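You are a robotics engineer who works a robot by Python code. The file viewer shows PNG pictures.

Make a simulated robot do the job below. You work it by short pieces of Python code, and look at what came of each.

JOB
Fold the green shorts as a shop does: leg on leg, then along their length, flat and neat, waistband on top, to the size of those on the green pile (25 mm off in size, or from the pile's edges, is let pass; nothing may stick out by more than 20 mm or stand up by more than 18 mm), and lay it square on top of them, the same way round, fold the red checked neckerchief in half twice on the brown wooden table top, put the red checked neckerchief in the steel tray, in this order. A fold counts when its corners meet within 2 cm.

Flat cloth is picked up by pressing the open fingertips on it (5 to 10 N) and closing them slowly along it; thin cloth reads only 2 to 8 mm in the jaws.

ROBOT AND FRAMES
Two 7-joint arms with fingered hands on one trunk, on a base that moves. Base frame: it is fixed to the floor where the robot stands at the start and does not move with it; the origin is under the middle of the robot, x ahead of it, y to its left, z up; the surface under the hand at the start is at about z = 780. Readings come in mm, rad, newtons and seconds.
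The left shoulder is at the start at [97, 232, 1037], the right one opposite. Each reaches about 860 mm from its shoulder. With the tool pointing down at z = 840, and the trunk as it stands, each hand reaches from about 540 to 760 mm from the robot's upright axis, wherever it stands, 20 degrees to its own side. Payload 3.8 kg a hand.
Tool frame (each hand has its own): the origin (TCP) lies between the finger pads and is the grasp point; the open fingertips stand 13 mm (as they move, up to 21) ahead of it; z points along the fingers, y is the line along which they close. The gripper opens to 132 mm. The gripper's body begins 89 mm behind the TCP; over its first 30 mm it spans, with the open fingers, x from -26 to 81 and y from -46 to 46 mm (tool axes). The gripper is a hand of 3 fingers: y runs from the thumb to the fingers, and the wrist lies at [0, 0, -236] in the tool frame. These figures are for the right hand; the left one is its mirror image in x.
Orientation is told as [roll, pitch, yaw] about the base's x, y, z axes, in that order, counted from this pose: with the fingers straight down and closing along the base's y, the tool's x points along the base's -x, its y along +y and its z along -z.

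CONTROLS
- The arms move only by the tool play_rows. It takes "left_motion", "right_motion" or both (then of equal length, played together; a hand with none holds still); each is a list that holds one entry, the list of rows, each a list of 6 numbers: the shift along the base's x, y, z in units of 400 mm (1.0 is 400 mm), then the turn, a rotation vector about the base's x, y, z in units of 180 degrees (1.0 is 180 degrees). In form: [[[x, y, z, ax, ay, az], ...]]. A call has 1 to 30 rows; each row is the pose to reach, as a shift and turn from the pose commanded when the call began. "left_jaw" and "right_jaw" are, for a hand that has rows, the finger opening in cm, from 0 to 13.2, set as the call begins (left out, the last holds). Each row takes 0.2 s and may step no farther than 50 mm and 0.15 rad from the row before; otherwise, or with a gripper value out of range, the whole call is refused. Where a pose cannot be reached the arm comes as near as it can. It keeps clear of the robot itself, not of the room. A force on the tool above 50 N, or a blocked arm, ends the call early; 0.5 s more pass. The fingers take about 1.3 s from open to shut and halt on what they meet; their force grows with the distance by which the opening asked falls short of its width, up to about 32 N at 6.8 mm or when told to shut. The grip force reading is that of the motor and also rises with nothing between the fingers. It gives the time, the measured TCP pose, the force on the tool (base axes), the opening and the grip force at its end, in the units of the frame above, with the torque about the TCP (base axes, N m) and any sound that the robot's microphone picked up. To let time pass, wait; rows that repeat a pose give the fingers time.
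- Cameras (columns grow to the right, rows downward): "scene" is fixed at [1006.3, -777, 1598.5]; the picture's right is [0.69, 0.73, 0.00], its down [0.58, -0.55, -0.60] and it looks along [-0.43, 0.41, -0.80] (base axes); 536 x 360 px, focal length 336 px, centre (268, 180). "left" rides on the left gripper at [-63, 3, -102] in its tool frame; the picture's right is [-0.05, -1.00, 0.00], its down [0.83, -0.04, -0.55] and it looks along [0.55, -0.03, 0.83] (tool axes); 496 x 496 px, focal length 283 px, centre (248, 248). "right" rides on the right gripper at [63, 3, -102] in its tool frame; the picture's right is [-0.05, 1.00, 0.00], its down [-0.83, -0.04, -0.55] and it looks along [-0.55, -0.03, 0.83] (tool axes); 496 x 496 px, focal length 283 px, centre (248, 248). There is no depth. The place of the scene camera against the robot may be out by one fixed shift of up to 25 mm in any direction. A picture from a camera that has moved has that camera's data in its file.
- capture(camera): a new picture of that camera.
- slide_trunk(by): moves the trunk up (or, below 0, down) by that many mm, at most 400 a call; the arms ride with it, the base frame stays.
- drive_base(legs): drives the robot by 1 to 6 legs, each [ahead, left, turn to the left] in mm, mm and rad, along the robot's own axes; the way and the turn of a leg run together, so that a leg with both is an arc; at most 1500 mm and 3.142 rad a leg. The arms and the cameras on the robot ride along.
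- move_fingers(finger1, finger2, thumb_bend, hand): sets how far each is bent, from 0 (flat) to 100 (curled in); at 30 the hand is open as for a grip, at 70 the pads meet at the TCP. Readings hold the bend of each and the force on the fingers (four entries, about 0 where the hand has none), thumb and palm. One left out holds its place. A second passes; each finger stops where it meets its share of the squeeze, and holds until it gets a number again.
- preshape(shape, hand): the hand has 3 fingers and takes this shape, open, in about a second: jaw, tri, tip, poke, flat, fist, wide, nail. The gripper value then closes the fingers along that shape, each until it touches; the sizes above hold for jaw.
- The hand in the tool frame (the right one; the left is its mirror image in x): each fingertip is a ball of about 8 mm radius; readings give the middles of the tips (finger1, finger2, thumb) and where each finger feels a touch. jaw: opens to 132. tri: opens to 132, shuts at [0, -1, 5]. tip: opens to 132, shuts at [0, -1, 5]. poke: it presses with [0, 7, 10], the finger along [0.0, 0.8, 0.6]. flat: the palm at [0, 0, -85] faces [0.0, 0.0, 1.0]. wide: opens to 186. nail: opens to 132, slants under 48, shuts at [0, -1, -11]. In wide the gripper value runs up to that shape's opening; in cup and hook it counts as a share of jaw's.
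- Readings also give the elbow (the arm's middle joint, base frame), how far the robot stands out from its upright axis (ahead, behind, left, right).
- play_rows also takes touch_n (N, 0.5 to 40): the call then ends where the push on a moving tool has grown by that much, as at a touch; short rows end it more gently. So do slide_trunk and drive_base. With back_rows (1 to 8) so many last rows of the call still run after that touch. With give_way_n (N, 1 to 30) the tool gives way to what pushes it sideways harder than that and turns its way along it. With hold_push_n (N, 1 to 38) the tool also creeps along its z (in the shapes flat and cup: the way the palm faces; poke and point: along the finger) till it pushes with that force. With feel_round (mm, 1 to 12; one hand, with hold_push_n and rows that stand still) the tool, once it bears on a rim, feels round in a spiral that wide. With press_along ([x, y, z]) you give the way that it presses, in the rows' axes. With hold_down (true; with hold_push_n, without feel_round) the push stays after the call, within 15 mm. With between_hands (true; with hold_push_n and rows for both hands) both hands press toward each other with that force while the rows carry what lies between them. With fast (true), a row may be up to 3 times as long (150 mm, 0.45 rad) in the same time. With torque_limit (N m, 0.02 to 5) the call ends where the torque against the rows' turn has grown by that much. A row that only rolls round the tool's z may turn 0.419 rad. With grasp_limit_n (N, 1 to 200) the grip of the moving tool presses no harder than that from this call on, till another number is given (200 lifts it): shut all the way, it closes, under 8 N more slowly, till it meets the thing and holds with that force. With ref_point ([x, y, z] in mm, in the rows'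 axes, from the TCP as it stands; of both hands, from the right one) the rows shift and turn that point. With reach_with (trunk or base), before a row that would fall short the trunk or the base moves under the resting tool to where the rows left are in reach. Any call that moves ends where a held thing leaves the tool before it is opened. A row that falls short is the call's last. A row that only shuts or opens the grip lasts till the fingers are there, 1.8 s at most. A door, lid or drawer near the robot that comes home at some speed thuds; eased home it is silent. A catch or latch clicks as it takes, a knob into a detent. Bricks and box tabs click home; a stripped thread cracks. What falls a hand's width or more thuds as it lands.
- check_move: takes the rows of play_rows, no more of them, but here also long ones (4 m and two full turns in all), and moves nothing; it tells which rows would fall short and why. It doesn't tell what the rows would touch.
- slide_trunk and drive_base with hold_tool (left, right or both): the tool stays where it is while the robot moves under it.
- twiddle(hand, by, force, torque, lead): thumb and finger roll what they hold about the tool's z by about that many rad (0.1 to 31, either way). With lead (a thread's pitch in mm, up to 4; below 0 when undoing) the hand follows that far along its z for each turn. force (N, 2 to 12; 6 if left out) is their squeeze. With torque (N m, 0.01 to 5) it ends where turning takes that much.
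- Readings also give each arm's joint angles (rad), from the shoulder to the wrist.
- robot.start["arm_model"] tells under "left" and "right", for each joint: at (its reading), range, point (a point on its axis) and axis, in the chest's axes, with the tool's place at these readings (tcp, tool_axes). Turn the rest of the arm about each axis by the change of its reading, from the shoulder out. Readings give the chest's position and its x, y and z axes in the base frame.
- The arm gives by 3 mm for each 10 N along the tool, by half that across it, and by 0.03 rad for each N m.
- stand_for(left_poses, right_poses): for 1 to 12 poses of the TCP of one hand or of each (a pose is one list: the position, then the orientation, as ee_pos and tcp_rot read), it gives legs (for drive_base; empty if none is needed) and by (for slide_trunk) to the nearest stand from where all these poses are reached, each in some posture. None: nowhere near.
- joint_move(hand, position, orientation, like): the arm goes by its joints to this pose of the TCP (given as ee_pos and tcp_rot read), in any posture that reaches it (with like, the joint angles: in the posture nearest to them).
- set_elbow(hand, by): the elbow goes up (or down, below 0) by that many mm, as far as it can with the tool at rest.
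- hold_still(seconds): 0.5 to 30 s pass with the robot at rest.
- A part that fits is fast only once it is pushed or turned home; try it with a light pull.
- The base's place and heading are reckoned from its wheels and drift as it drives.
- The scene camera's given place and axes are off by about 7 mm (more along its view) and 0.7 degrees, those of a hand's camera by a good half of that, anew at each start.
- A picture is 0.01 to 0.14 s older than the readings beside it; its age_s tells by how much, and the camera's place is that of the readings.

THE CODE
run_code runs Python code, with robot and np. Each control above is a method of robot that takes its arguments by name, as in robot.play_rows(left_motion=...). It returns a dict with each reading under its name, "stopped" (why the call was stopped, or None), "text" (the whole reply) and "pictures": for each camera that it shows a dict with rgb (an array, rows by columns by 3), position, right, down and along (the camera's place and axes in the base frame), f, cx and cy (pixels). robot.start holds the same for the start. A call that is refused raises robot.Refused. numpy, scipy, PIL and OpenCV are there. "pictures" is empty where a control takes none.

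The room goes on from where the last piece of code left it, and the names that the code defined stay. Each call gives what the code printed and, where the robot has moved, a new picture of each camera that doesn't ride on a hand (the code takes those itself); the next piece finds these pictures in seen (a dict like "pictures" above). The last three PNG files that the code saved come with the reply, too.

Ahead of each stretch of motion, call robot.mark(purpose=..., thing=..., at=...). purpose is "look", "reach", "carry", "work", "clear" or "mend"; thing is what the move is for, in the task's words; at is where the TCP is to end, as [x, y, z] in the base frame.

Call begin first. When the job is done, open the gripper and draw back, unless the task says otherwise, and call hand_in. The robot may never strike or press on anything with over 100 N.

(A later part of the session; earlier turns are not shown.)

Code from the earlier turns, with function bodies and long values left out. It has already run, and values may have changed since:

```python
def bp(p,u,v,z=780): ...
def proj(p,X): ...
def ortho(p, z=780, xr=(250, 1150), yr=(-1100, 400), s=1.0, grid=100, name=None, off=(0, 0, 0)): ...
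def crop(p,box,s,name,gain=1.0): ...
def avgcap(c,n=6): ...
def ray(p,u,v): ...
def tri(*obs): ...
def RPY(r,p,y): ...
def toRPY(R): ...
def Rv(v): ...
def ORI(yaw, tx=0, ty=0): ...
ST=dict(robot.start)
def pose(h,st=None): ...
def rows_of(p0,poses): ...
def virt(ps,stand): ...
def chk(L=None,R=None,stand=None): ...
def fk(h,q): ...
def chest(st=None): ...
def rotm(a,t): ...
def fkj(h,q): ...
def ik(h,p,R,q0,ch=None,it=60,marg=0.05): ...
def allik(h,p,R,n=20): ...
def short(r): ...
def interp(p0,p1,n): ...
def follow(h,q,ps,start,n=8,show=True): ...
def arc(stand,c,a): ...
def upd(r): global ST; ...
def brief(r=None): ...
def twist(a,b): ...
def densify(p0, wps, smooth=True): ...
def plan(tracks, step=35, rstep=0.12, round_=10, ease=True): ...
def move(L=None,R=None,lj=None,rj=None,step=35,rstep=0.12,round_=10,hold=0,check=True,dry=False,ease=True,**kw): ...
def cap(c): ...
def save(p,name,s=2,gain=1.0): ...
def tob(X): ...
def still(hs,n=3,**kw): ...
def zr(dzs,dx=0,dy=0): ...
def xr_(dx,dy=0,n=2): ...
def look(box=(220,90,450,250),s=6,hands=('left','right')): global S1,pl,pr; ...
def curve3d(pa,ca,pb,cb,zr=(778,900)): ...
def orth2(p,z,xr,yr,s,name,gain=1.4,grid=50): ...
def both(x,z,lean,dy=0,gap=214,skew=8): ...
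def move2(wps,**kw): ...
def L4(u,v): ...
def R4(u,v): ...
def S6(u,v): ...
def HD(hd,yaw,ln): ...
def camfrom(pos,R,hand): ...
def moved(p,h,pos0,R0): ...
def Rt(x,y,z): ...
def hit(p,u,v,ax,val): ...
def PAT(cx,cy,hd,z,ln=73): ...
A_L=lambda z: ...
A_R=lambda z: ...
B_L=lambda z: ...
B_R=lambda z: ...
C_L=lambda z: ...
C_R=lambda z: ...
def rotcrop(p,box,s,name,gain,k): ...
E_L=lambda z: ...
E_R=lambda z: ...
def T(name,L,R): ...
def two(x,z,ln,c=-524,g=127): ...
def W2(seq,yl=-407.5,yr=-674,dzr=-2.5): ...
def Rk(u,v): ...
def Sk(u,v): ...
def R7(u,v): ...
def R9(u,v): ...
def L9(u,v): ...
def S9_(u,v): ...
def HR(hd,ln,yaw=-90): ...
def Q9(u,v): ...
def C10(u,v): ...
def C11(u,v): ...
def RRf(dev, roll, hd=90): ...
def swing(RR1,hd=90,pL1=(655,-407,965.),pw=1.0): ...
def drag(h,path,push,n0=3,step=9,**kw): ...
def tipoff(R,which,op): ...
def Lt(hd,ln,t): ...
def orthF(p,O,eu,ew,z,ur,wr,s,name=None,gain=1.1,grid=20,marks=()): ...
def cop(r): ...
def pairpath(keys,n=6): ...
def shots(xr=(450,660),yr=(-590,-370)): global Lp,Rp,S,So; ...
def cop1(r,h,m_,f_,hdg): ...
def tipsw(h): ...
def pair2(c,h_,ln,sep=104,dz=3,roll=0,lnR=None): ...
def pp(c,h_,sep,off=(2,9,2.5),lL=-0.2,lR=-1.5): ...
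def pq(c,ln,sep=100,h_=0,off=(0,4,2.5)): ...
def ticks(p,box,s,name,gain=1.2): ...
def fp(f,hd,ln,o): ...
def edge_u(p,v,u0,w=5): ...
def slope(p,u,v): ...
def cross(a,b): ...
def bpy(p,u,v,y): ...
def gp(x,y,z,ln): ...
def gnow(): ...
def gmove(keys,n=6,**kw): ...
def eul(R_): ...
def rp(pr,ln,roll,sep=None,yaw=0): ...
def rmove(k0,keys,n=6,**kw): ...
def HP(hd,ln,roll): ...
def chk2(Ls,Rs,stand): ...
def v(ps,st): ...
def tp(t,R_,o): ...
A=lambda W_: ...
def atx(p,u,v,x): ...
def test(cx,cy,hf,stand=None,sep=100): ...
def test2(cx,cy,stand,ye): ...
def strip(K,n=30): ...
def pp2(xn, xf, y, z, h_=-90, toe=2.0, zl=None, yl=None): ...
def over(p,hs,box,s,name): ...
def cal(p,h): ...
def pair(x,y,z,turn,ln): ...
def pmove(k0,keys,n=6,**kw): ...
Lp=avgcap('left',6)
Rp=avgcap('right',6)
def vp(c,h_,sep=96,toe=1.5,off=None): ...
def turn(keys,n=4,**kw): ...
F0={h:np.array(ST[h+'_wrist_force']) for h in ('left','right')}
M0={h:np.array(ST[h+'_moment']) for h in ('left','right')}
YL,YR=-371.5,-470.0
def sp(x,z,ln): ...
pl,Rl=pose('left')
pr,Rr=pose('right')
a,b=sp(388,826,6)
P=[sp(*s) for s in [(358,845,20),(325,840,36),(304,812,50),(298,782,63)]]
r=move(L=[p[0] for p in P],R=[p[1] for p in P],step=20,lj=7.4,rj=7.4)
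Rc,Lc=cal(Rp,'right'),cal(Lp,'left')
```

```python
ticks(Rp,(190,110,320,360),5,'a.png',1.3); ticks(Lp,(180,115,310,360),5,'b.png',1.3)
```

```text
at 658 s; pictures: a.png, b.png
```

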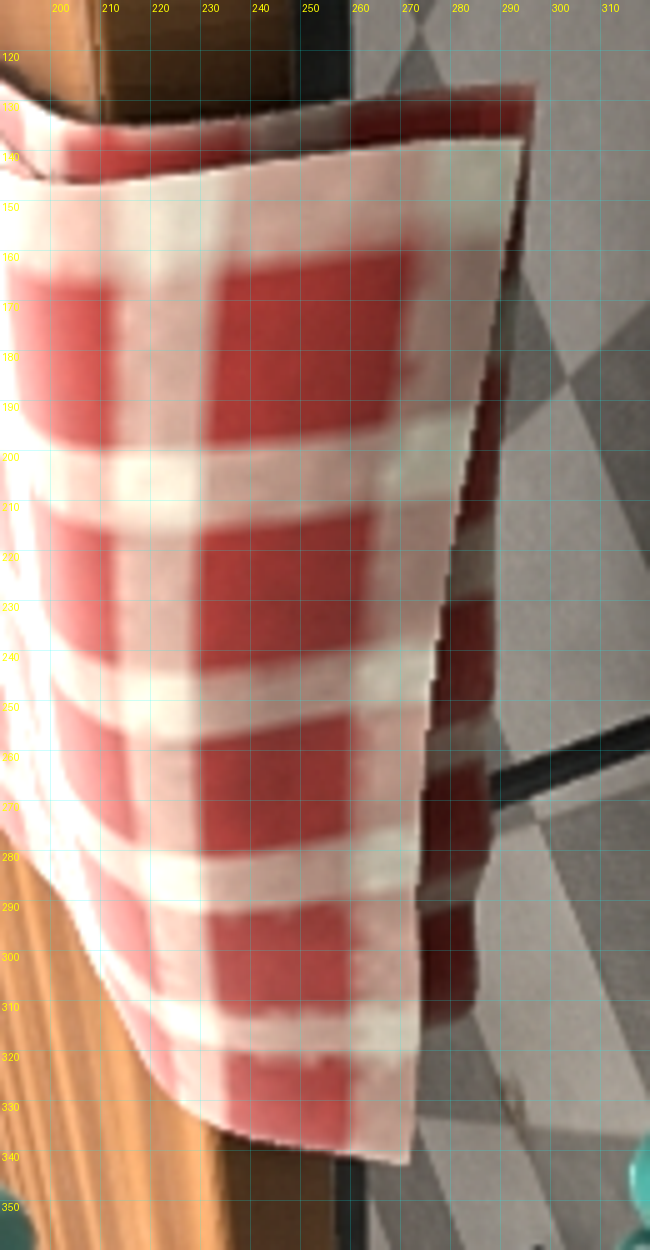

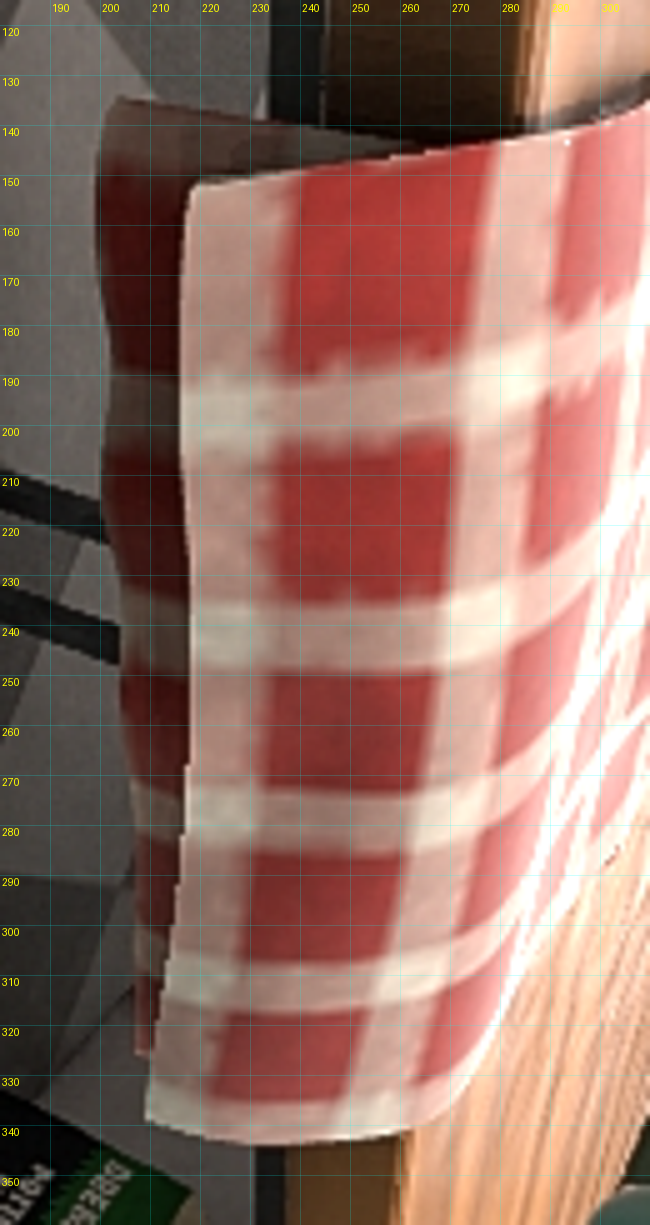

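```python
for nm,a,b in [('top corner',(294.5,137.5),(209,339)),('top s1',(282,201),(214,311)),('top s2',(276,244),(217,278)),('top s3',(274,282),(218,242)),('top s4',(274,316),(216,199)),('upper D',(272,343),(218.5,152)),
               ('lowT corner',(297,127),(207,326)),('lowT s1',(292,175),(207,304)),('lowT s2',(288,221),(207,276)),('lowT s3',(289,258),(204,238)),('lowT s4',(286,287),(202,197)),('lower D',(284,313),(204,134.5)),
               ('top stripe2 s1',(221,207),(261,309)),('top stripe2 s4',(227,316),(280,192))]:
    print(nm,tri((Rc,*a),(Lc,*b)))
print('face R',atx(Rc,210,110,351),atx(Rc,248,110,351),' bar bottom',[atx(Rc,260,110,x) for x in (360,380,400)])
print('face L',atx(Lc,287,120,345),atx(Lc,245,120,345),' bar bottom',[atx(Lc,234,120,x) for x in (360,380,400)])
```

```text
top corner (array([ 322.5, -500.2,  748. ]), [0.4, 0.4])
top s1 (array([ 323.7, -468. ,  752.2]), [0.0, 0.0])
top s2 (array([ 326. , -438.7,  753.2]), [0.3, 0.3])
top s3 (array([ 324.7, -409.2,  754.5]), [0.4, 0.4])
top s4 (array([ 321. , -379.7,  755.6]), [0.7, 0.7])
upper D (array([ 317.8, -354.1,  758.6]), [0.6, 0.6])
lowT corner (array([ 333.1, -501.4,  739.4]), [0.3, 0.3])
lowT s1 (array([ 333.5, -476.3,  739.9]), [0.1, 0.1])
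lowT s2 (array([ 332.8, -447.3,  741. ]), [0.3, 0.3])
lowT s3 (array([ 333.4, -416.8,  738.3]), [0.1, 0.1])
lowT s4 (array([ 334.2, -388.2,  737.8]), [0.6, 0.6])
lower D (array([ 338.5, -353.5,  736. ]), [0.2, 0.2])
top stripe2 s1 (array([ 339.3, -464.7,  781. ]), [0.2, 0.2])
top stripe2 s4 (array([ 340. , -375.8,  783.6]), [0.8, 0.8])
face R [ 351.  -510.4  777.3] [ 351.  -508.1  757.2]  bar bottom [array([ 360. , -505.4,  745.5]), array([ 380. , -500.9,  734.7]), array([ 400. , -496.4,  724. ])]
face L [ 345.  -341.2  779.6] [ 345.  -344.3  757.2]  bar bottom [array([ 360. , -348.2,  742.8]), array([ 380. , -352.4,  732.1]), array([ 400. , -356.6,  721.4])]
at 658 s; pictures: none, as the robot has not moved
```

```python
F=[(298,728),(325,724.5),(348,724.5),(355,727),(353,730.5),(345,733),(336,739),(329.5,748),(325.5,758),(324.5,766),(325,770.5)]
Lw=[fp((x,-369.6,z+0.7),0,66,74) for x,z in F]; Rw=[fp((x,-467.6,z),4,66,74) for x,z in F]
robot.mark(purpose='reach',thing='red checked neckerchief',at=[338,-421,814])
r=move(L=Lw,R=Rw,step=7.5,round_=2)
if r:
    shots(xr=(280,500),yr=(-530,-320)); Rc,Lc=cal(Rp,'right'),cal(Lp,'left'); print(tipsw('left'),tipsw('right'))
```

```text
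stopped: None | t 661.6 []
left [338.0, -369.0, 814.7] [-66.1  -0.1  90.2] F [0.1, 0.1, -0.1] open 73.3 gf 0.0 ff [0.0, 0.1, 0.0, 0.1, 0.0, 0.1] q [ 2.48  0.45 -2.2   2.42 -2.58  1.78  2.72]
right [337.8, -466.5, 814.0] [-66.1   0.   94. ] F [-0.1, 0.0, -0.2] open 73.9 gf 0.1 ff [0.1, 0.0, 0.1, 0.0, 0.1, 0.0] q [ 2.46  0.48 -2.2   2.45 -2.62  1.79  2.7 ]
base [-136.5, -428.3, 0.024] chest [-83.7, -426.9, 1025.7]
[[ 324.2 -357.1  771.5]
 [ 324.1 -381.3  772. ]
 [ 360.4 -369.1  855.9]] [[ 326.4 -479.   772. ]
 [ 324.8 -455.1  770.9]
 [ 361.1 -465.2  853.8]]
at 662 s; pictures: scene, r.png, l.png, s.png
```

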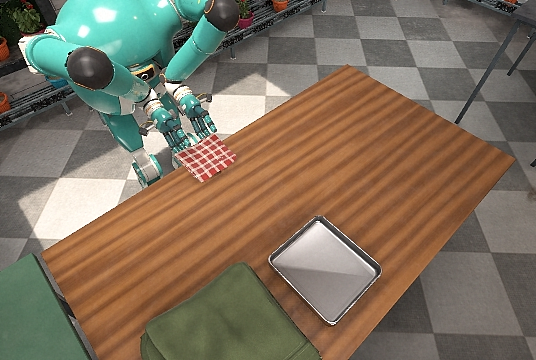

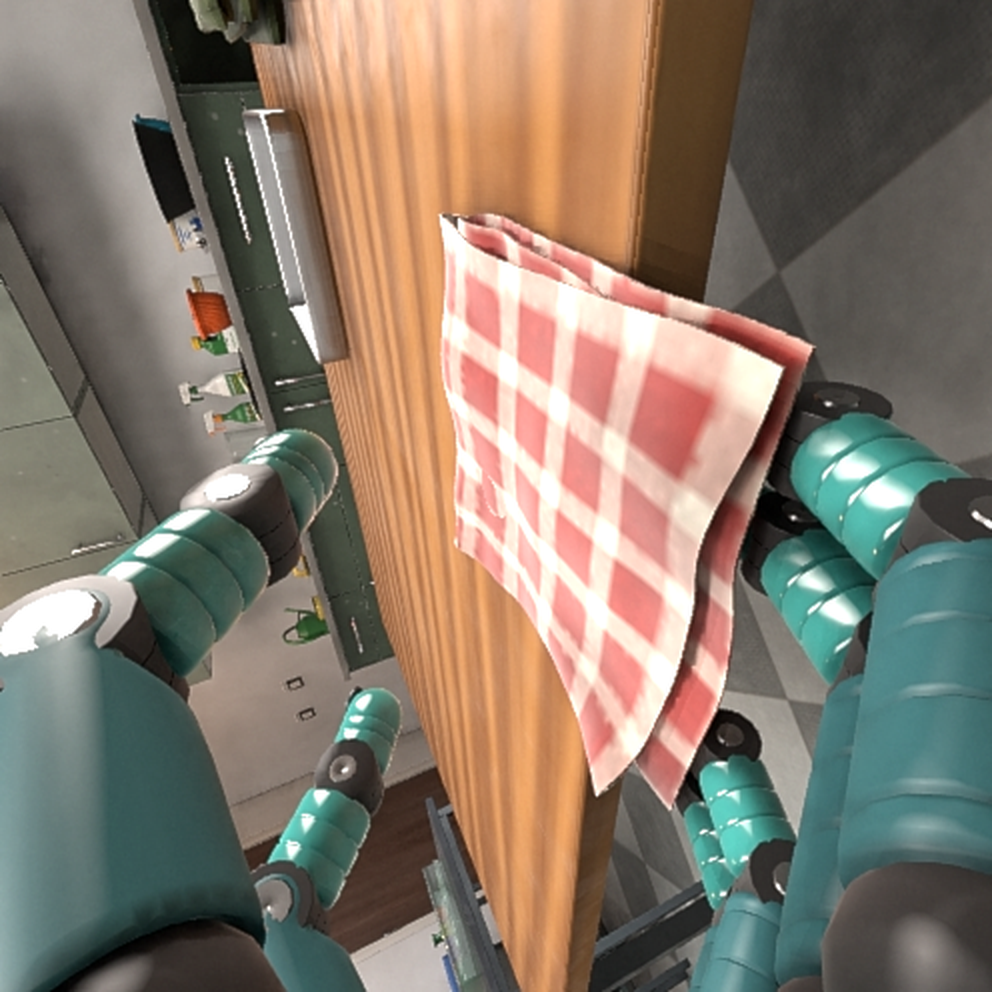

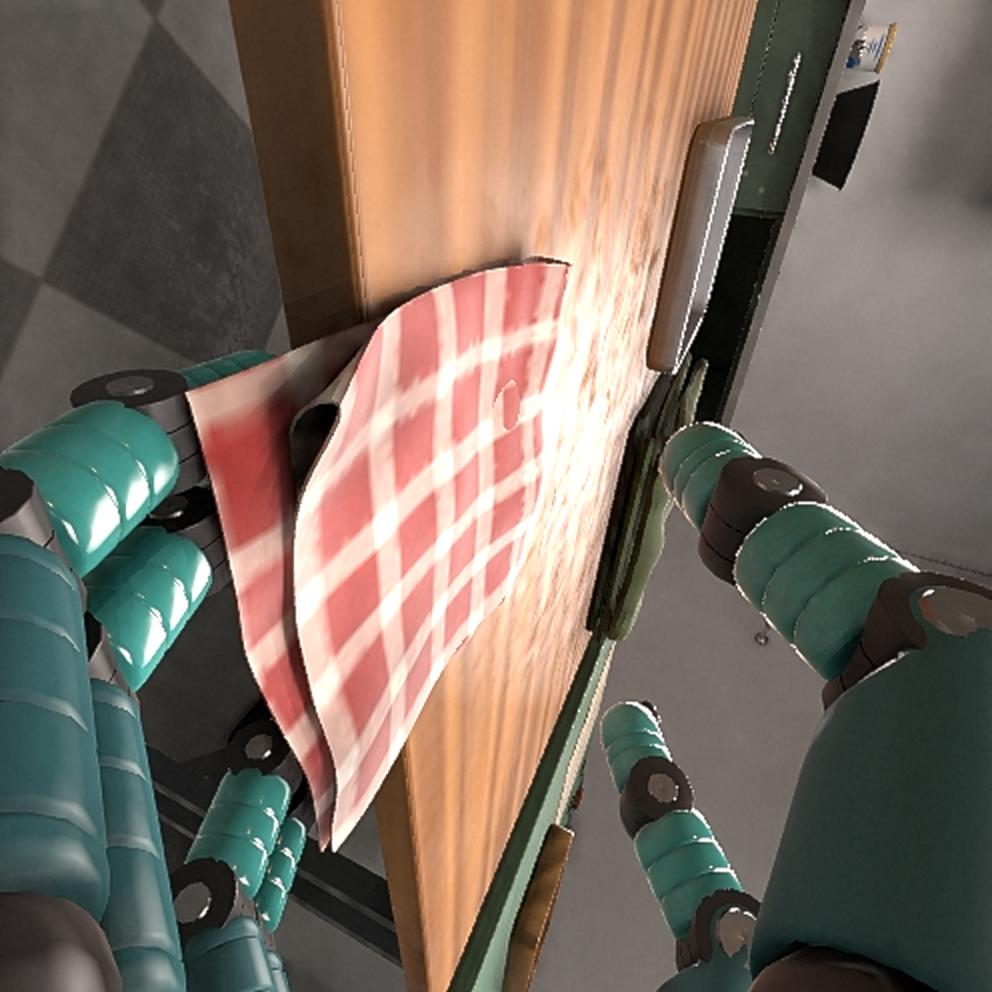

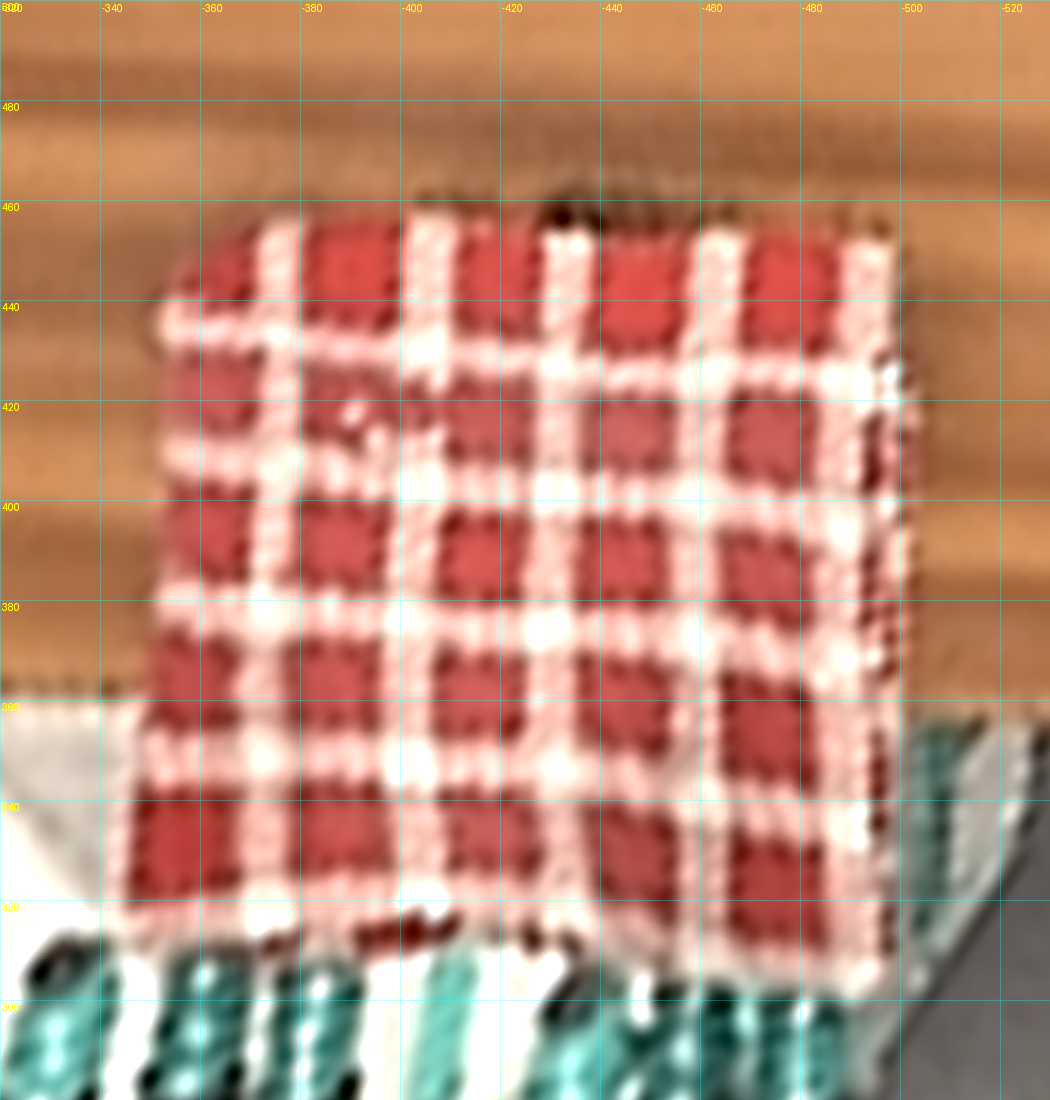

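```python
for nm,a,b in [('top corner',(391.5,183),(167,426)),('lowT corner',(406,173),(160,424)),('upper D',(298,398),(153,202)),('lower D',(336,405),(94,196)),('top s1',(359,250),(162,368)),('top s4',(320,360),(150,243)),('lowT s1',(378,243),(152,388))]:
    print(nm,tri((Rc,*a),(Lc,*b)))
ticks(Rp,(290,130,440,300),6,'a.png',1.0); ticks(Lp,(70,150,220,320),6,'b.png',1.0)
```

```text
top corner (array([ 300.8, -500.4,  786.7]), [0.5, 0.5])
lowT corner (array([ 300.8, -502.4,  781.7]), [0.7, 0.7])
upper D (array([ 311.3, -355.1,  794.6]), [4.3, 4.3])
lower D (array([ 300.4, -352.7,  777.2]), [1.8, 1.8])
top s1 (array([ 313.3, -464.6,  778.3]), [0.6, 0.6])
top s4 (array([ 317.4, -379.8,  781. ]), [1.6, 1.6])
lowT s1 (array([ 305.4, -472.8,  777.3]), [1.4, 1.4])
at 662 s; pictures: a.png, b.png
```

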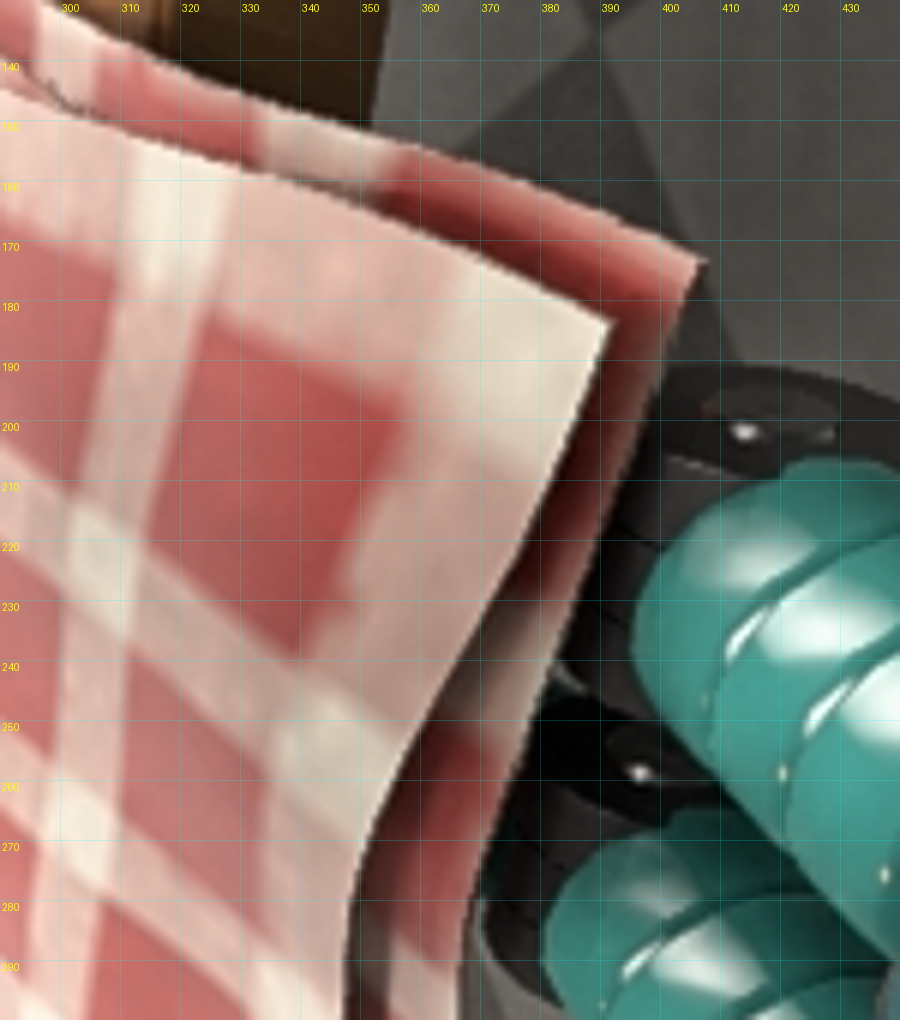

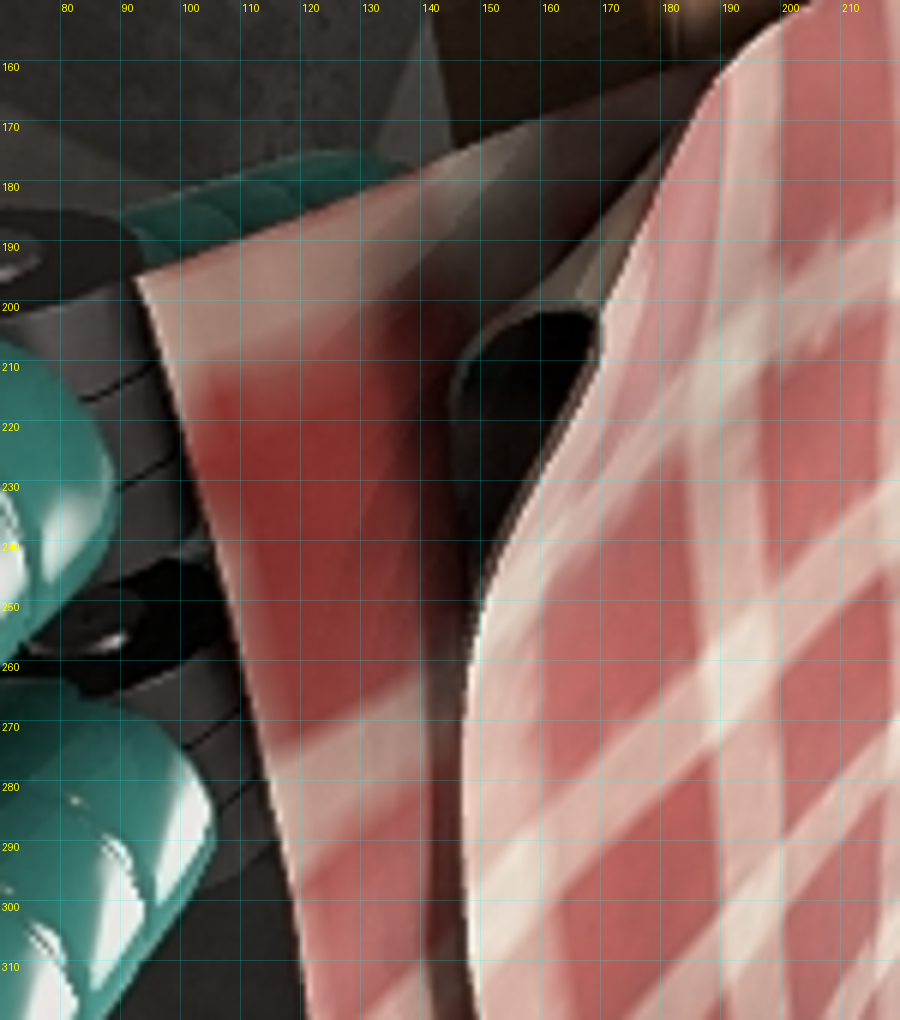

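```python
robot.mark(purpose='reach',thing='red checked neckerchief',at=[333,-421,788])
rows=[[x/400,0,z/400,0,0,0] for x,z in [(0.5,-6),(1,-11),(1,-14)]]
r=upd(robot.play_rows(left_motion=[rows],right_motion=[rows],left_jaw=4.0,right_jaw=4.0,grasp_limit_n=9)); brief(r); print(tipsw('left'),tipsw('right'))
shots(xr=(280,500),yr=(-530,-320)); Rc,Lc=cal(Rp,'right'),cal(Lp,'left')
```

```text
stopped: None | t 662.9 []
left [339.4, -369.2, 799.8] [-66.1  -0.1  90.2] F [0.0, 0.0, 0.1] open 43.1 gf 4.4 ff [0.1, 0.1, 0.0, 0.1, 0.0, 0.0] q [ 2.45  0.42 -2.22  2.4  -2.6   1.78  2.74]
right [339.5, -466.8, 800.3] [-66.2   0.   94. ] F [-0.2, 0.2, 0.1] open 41.8 gf 4.3 ff [0.1, 0.1, 0.1, 0.0, 0.1, 0.0] q [ 2.43  0.45 -2.23  2.42 -2.65  1.8   2.72]
base [-136.5, -428.3, 0.024] chest [-83.8, -427.0, 1025.8]
[[ 332.6 -358.   771.7]
 [ 331.7 -381.4  771.2]
 [ 354.5 -368.8  824.2]] [[ 332.9 -479.2  771.6]
 [ 331.4 -455.2  771.7]
 [ 354.2 -465.7  825.8]]
at 663 s; pictures: scene, r.png, l.png, s.png
```

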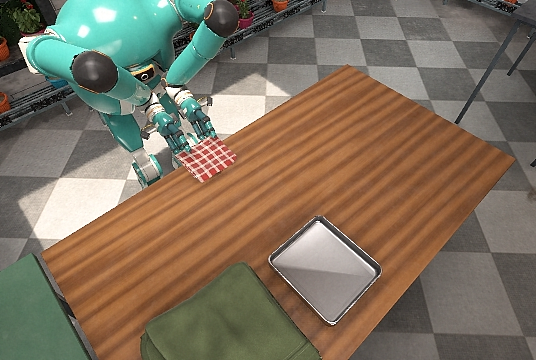

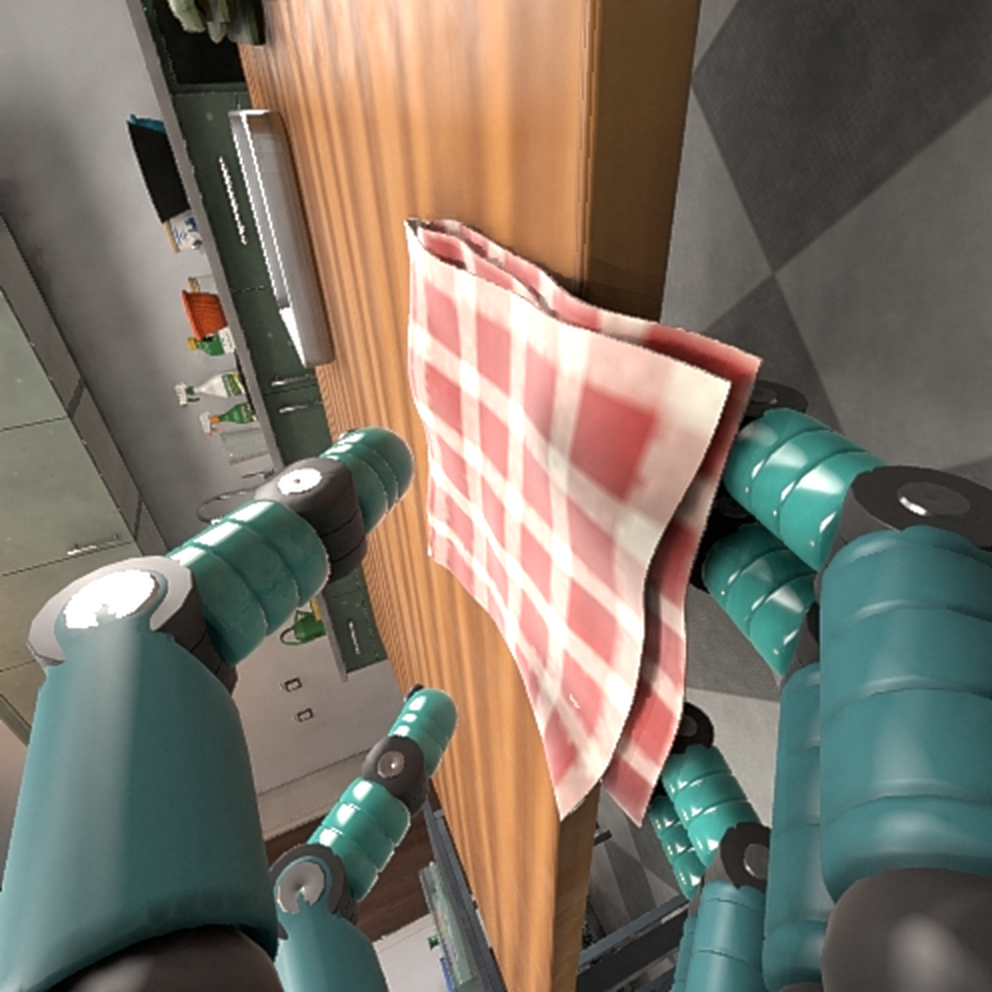

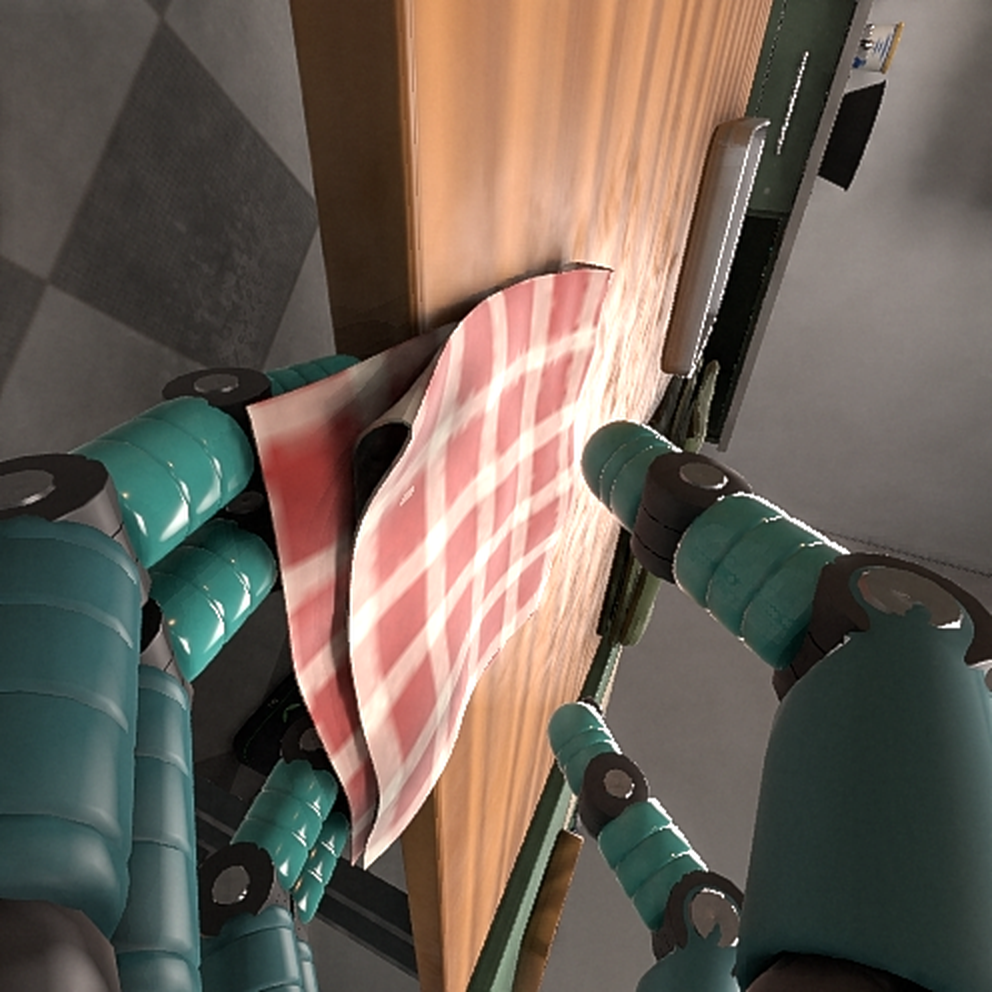

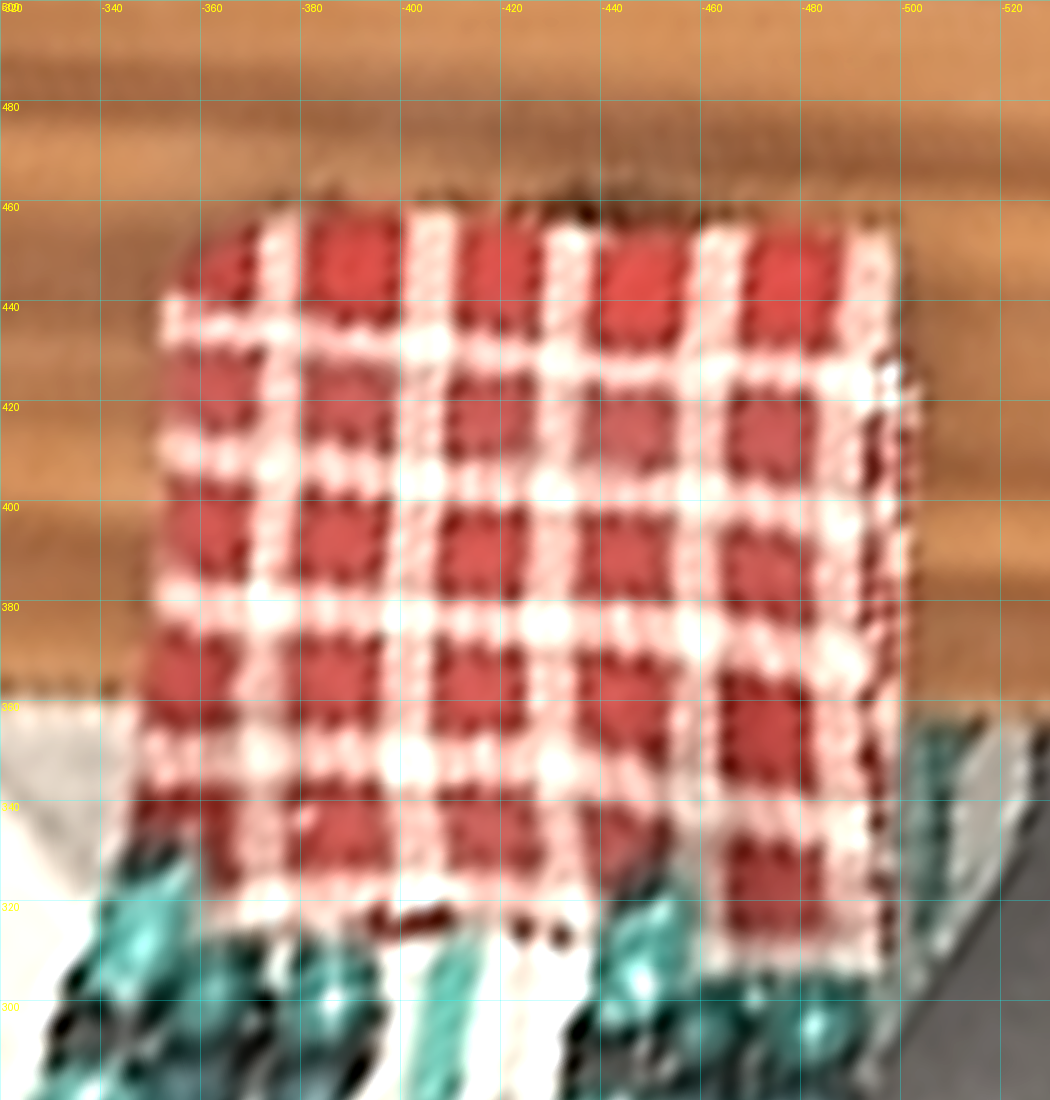

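```python
rows=[[x/400,0,z/400,0,0,0] for x,z in [(-1,-3),(-2.5,-6),(-4,-9),(-5.5,-12),(-5.5,-12),(-5.5,-12),(-5.5,-12)]]
r=upd(robot.play_rows(left_motion=[rows],right_motion=[rows],left_jaw=0,right_jaw=0,grasp_limit_n=9)); brief(r); print(tipsw('left'),tipsw('right'))
shots(xr=(280,500),yr=(-530,-320)); Rc,Lc=cal(Rp,'right'),cal(Lp,'left')
```

```text
stopped: None | t 664.9 []
left [333.9, -368.5, 788.2] [-66.1  -0.1  90.2] F [0.1, 0.1, 0.4] open 0.0 gf 0.0 ff [0.1, 0.0, 0.1, 0.0, 0.1, 0.1] q [ 2.42  0.4  -2.23  2.39 -2.62  1.81  2.76]
right [334.1, -466.5, 788.2] [-66.1   0.   94. ] F [-0.1, 0.2, 0.3] open 0.0 gf 1.7 ff [0.0, 0.0, 0.0, 0.0, 0.1, 0.1] q [ 2.4   0.42 -2.24  2.41 -2.66  1.83  2.74]
base [-136.5, -428.3, 0.024] chest [-83.7, -426.8, 1025.8]
[[ 336.4 -356.8  777.2]
 [ 336.7 -380.6  777.4]
 [ 343.  -368.7  794.8]] [[ 337.6 -478.9  776.6]
 [ 336.1 -454.6  777.8]
 [ 342.8 -466.2  793.6]]
at 665 s; pictures: scene, r.png, l.png, s.png
```

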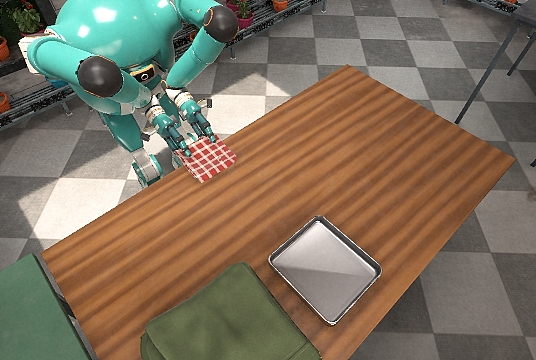

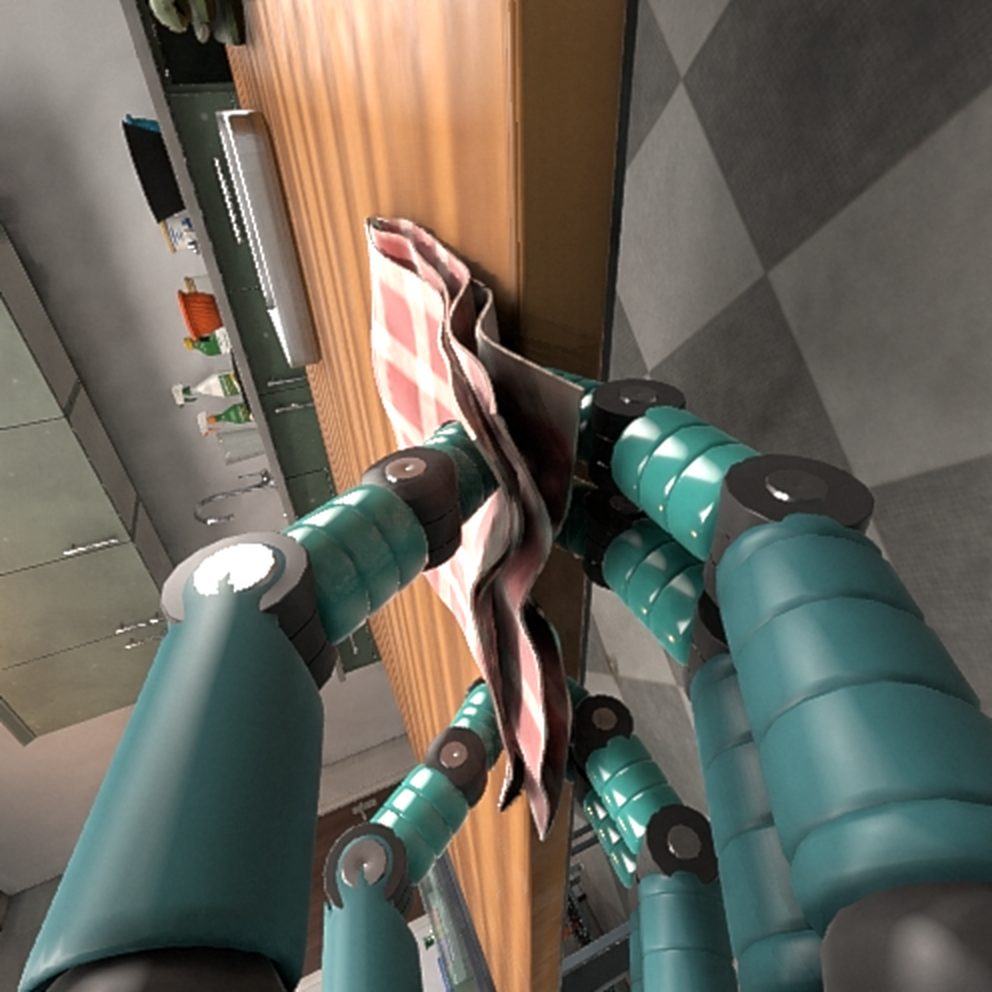

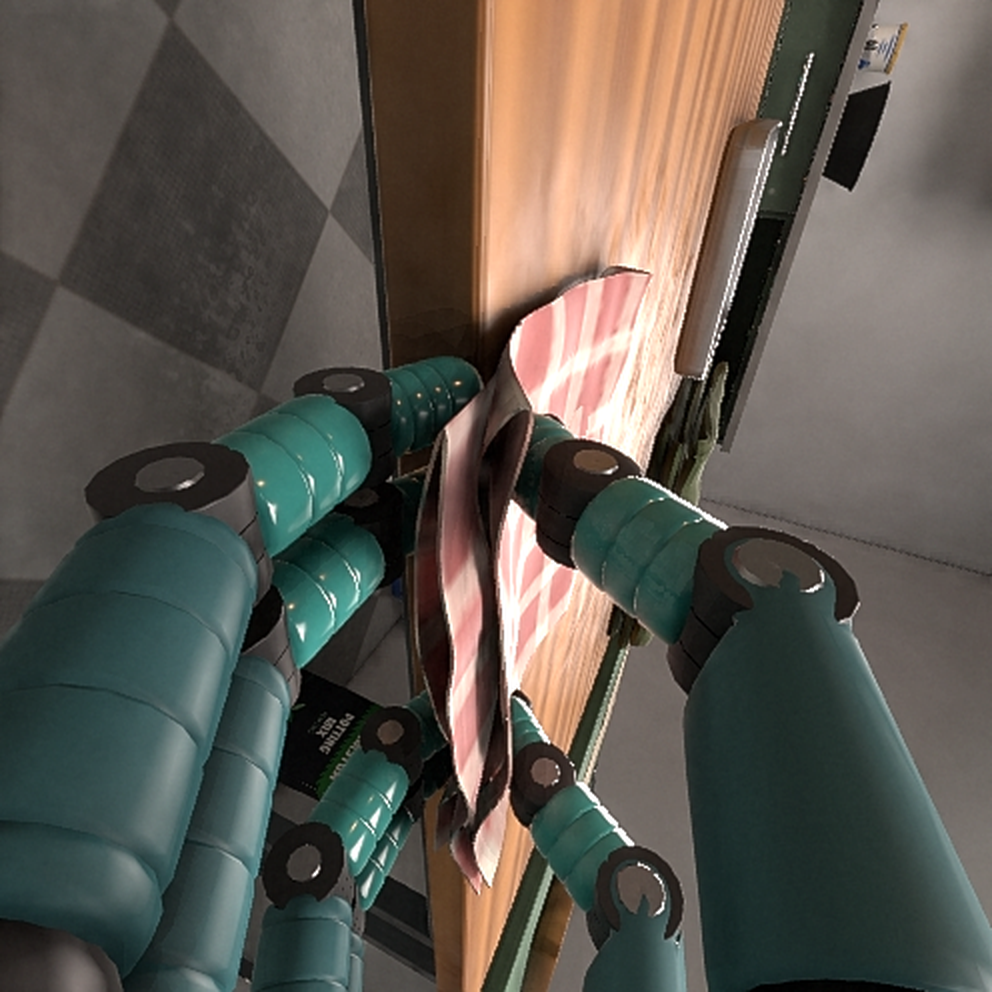

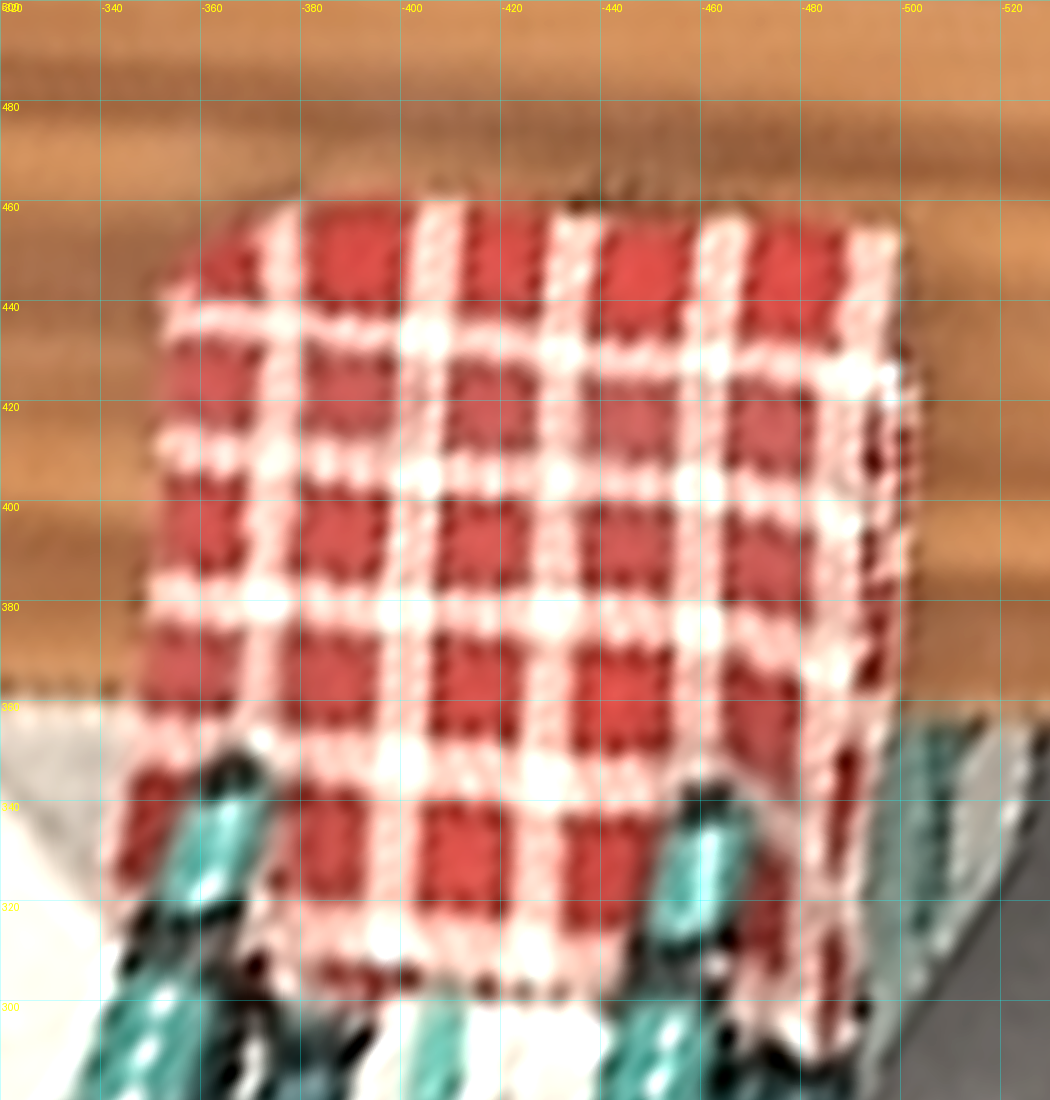

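```python
r=still(['left','right'],2,left_jaw=0,right_jaw=0,grasp_limit_n=12)
Lp=avgcap('left',4);Rp=avgcap('right',4);Rc,Lc=cal(Rp,'right'),cal(Lp,'left')
ticks(Rp,(200,120,320,320),6,'a.png',1.4); ticks(Lp,(190,160,290,460),5,'b.png',1.3); print(ST['left_fingertips'],ST['right_fingertips'])
```

```text
stopped: None | t 666.2 []
left [334.0, -368.5, 788.4] [-66.1  -0.1  90.2] F [0.5, -0.2, 1.0] open 0.0 gf 11.9 ff [0.0, 0.0, 0.1, 0.0, 0.0, 0.1] q [ 2.42  0.4  -2.23  2.39 -2.62  1.81  2.76]
right [334.3, -466.5, 788.3] [-66.2   0.   94. ] F [0.0, 0.7, 0.7] open 0.0 gf 12.0 ff [0.1, 0.1, 0.0, 0.0, 0.1, 0.0] q [ 2.4   0.42 -2.24  2.41 -2.66  1.83  2.74]
base [-136.5, -428.3, 0.024] chest [-83.7, -426.8, 1025.8]
[[-12.2, 7.9, 6.8], [11.8, 7.4, 7.2], [0.2, -9.7, 5.7]] [[12.0, 8.0, 6.4], [-11.4, 7.1, 5.5], [0.3, -8.5, 5.8]]
at 666 s; pictures: scene, a.png, b.png
```

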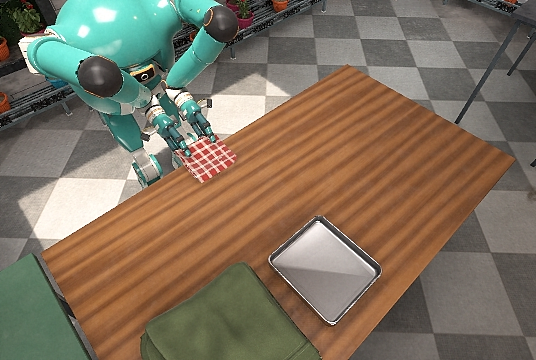

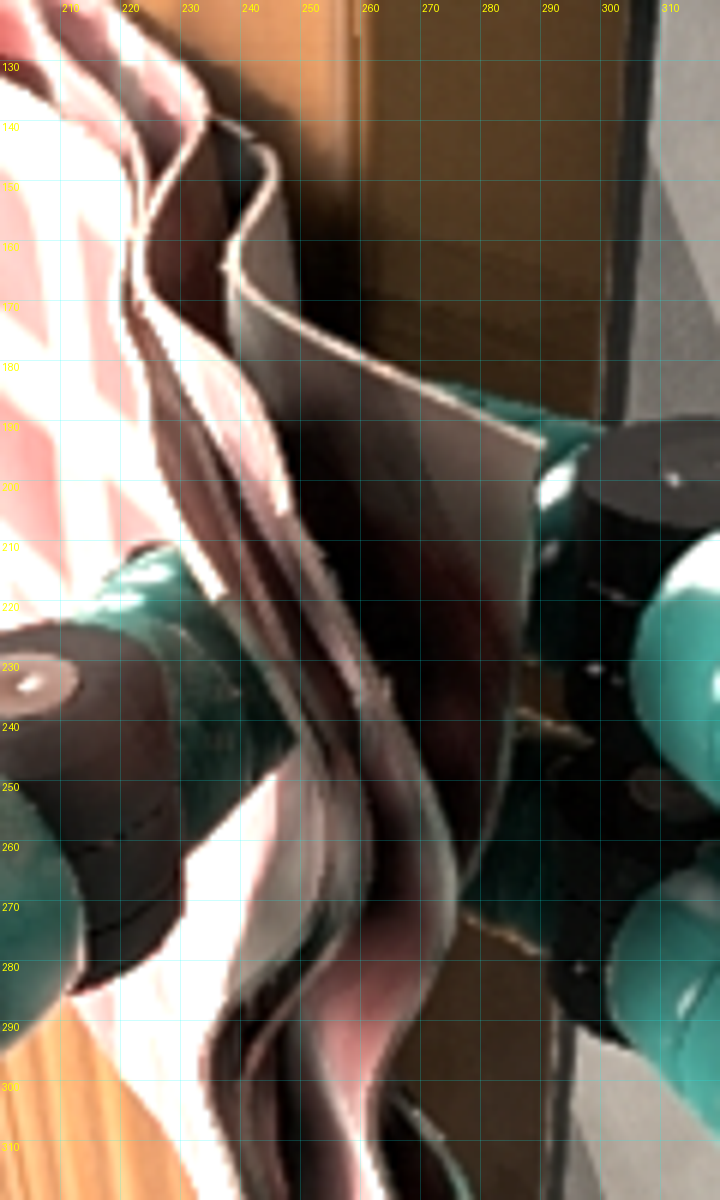

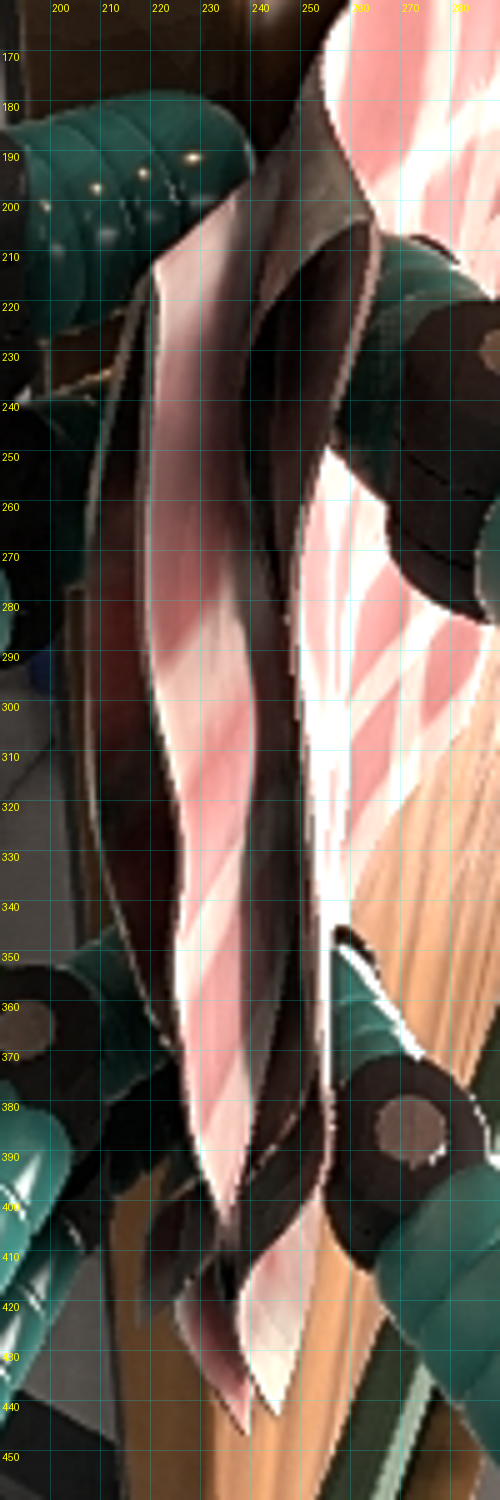

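```python
C4={nm:tri((Rc,*a),(Lc,*b)) for nm,a,b in [('top L',(237,219),(245.5,443)),('lower T',(247,205),(239.5,447)),('bottom L',(290,194),(217.5,425)),('upper T',(248,225),(236,421))]}
for k,v_ in C4.items(): print(k,v_)
dLR=pose('left')[0]-pose('right')[0]; print(dLR)
RL0,RR0=pose('left')[1],pose('right')[1]
def gp(x,y,z,ln):
    c=np.array([x,y,z],float); return (c+dLR/2,HD(0.2,90,ln)),(c-dLR/2,HD(4.0,90,ln))
print(gnow())
# tray in the present pictures
ticks(Rp,(95,40,175,200),6,'a.png',1.2); ticks(Lp,(325,45,405,205),6,'b.png',1.0)
```

```text
top L (array([ 306.2, -495.8,  806.1]), [1.0, 1.0])
lower T (array([ 304.6, -500.2,  803.5]), [0.8, 0.8])
bottom L (array([ 308.8, -497.9,  787.7]), [0.3, 0.3])
upper T (array([ 311.9, -488.6,  799. ]), [0.6, 0.6])
[-0.3 98.   0.1]
[np.float64(334.15), np.float64(-417.5), np.float64(788.3499999999999), np.float64(66.17662533761009)]
at 666 s; pictures: a.png, b.png
```

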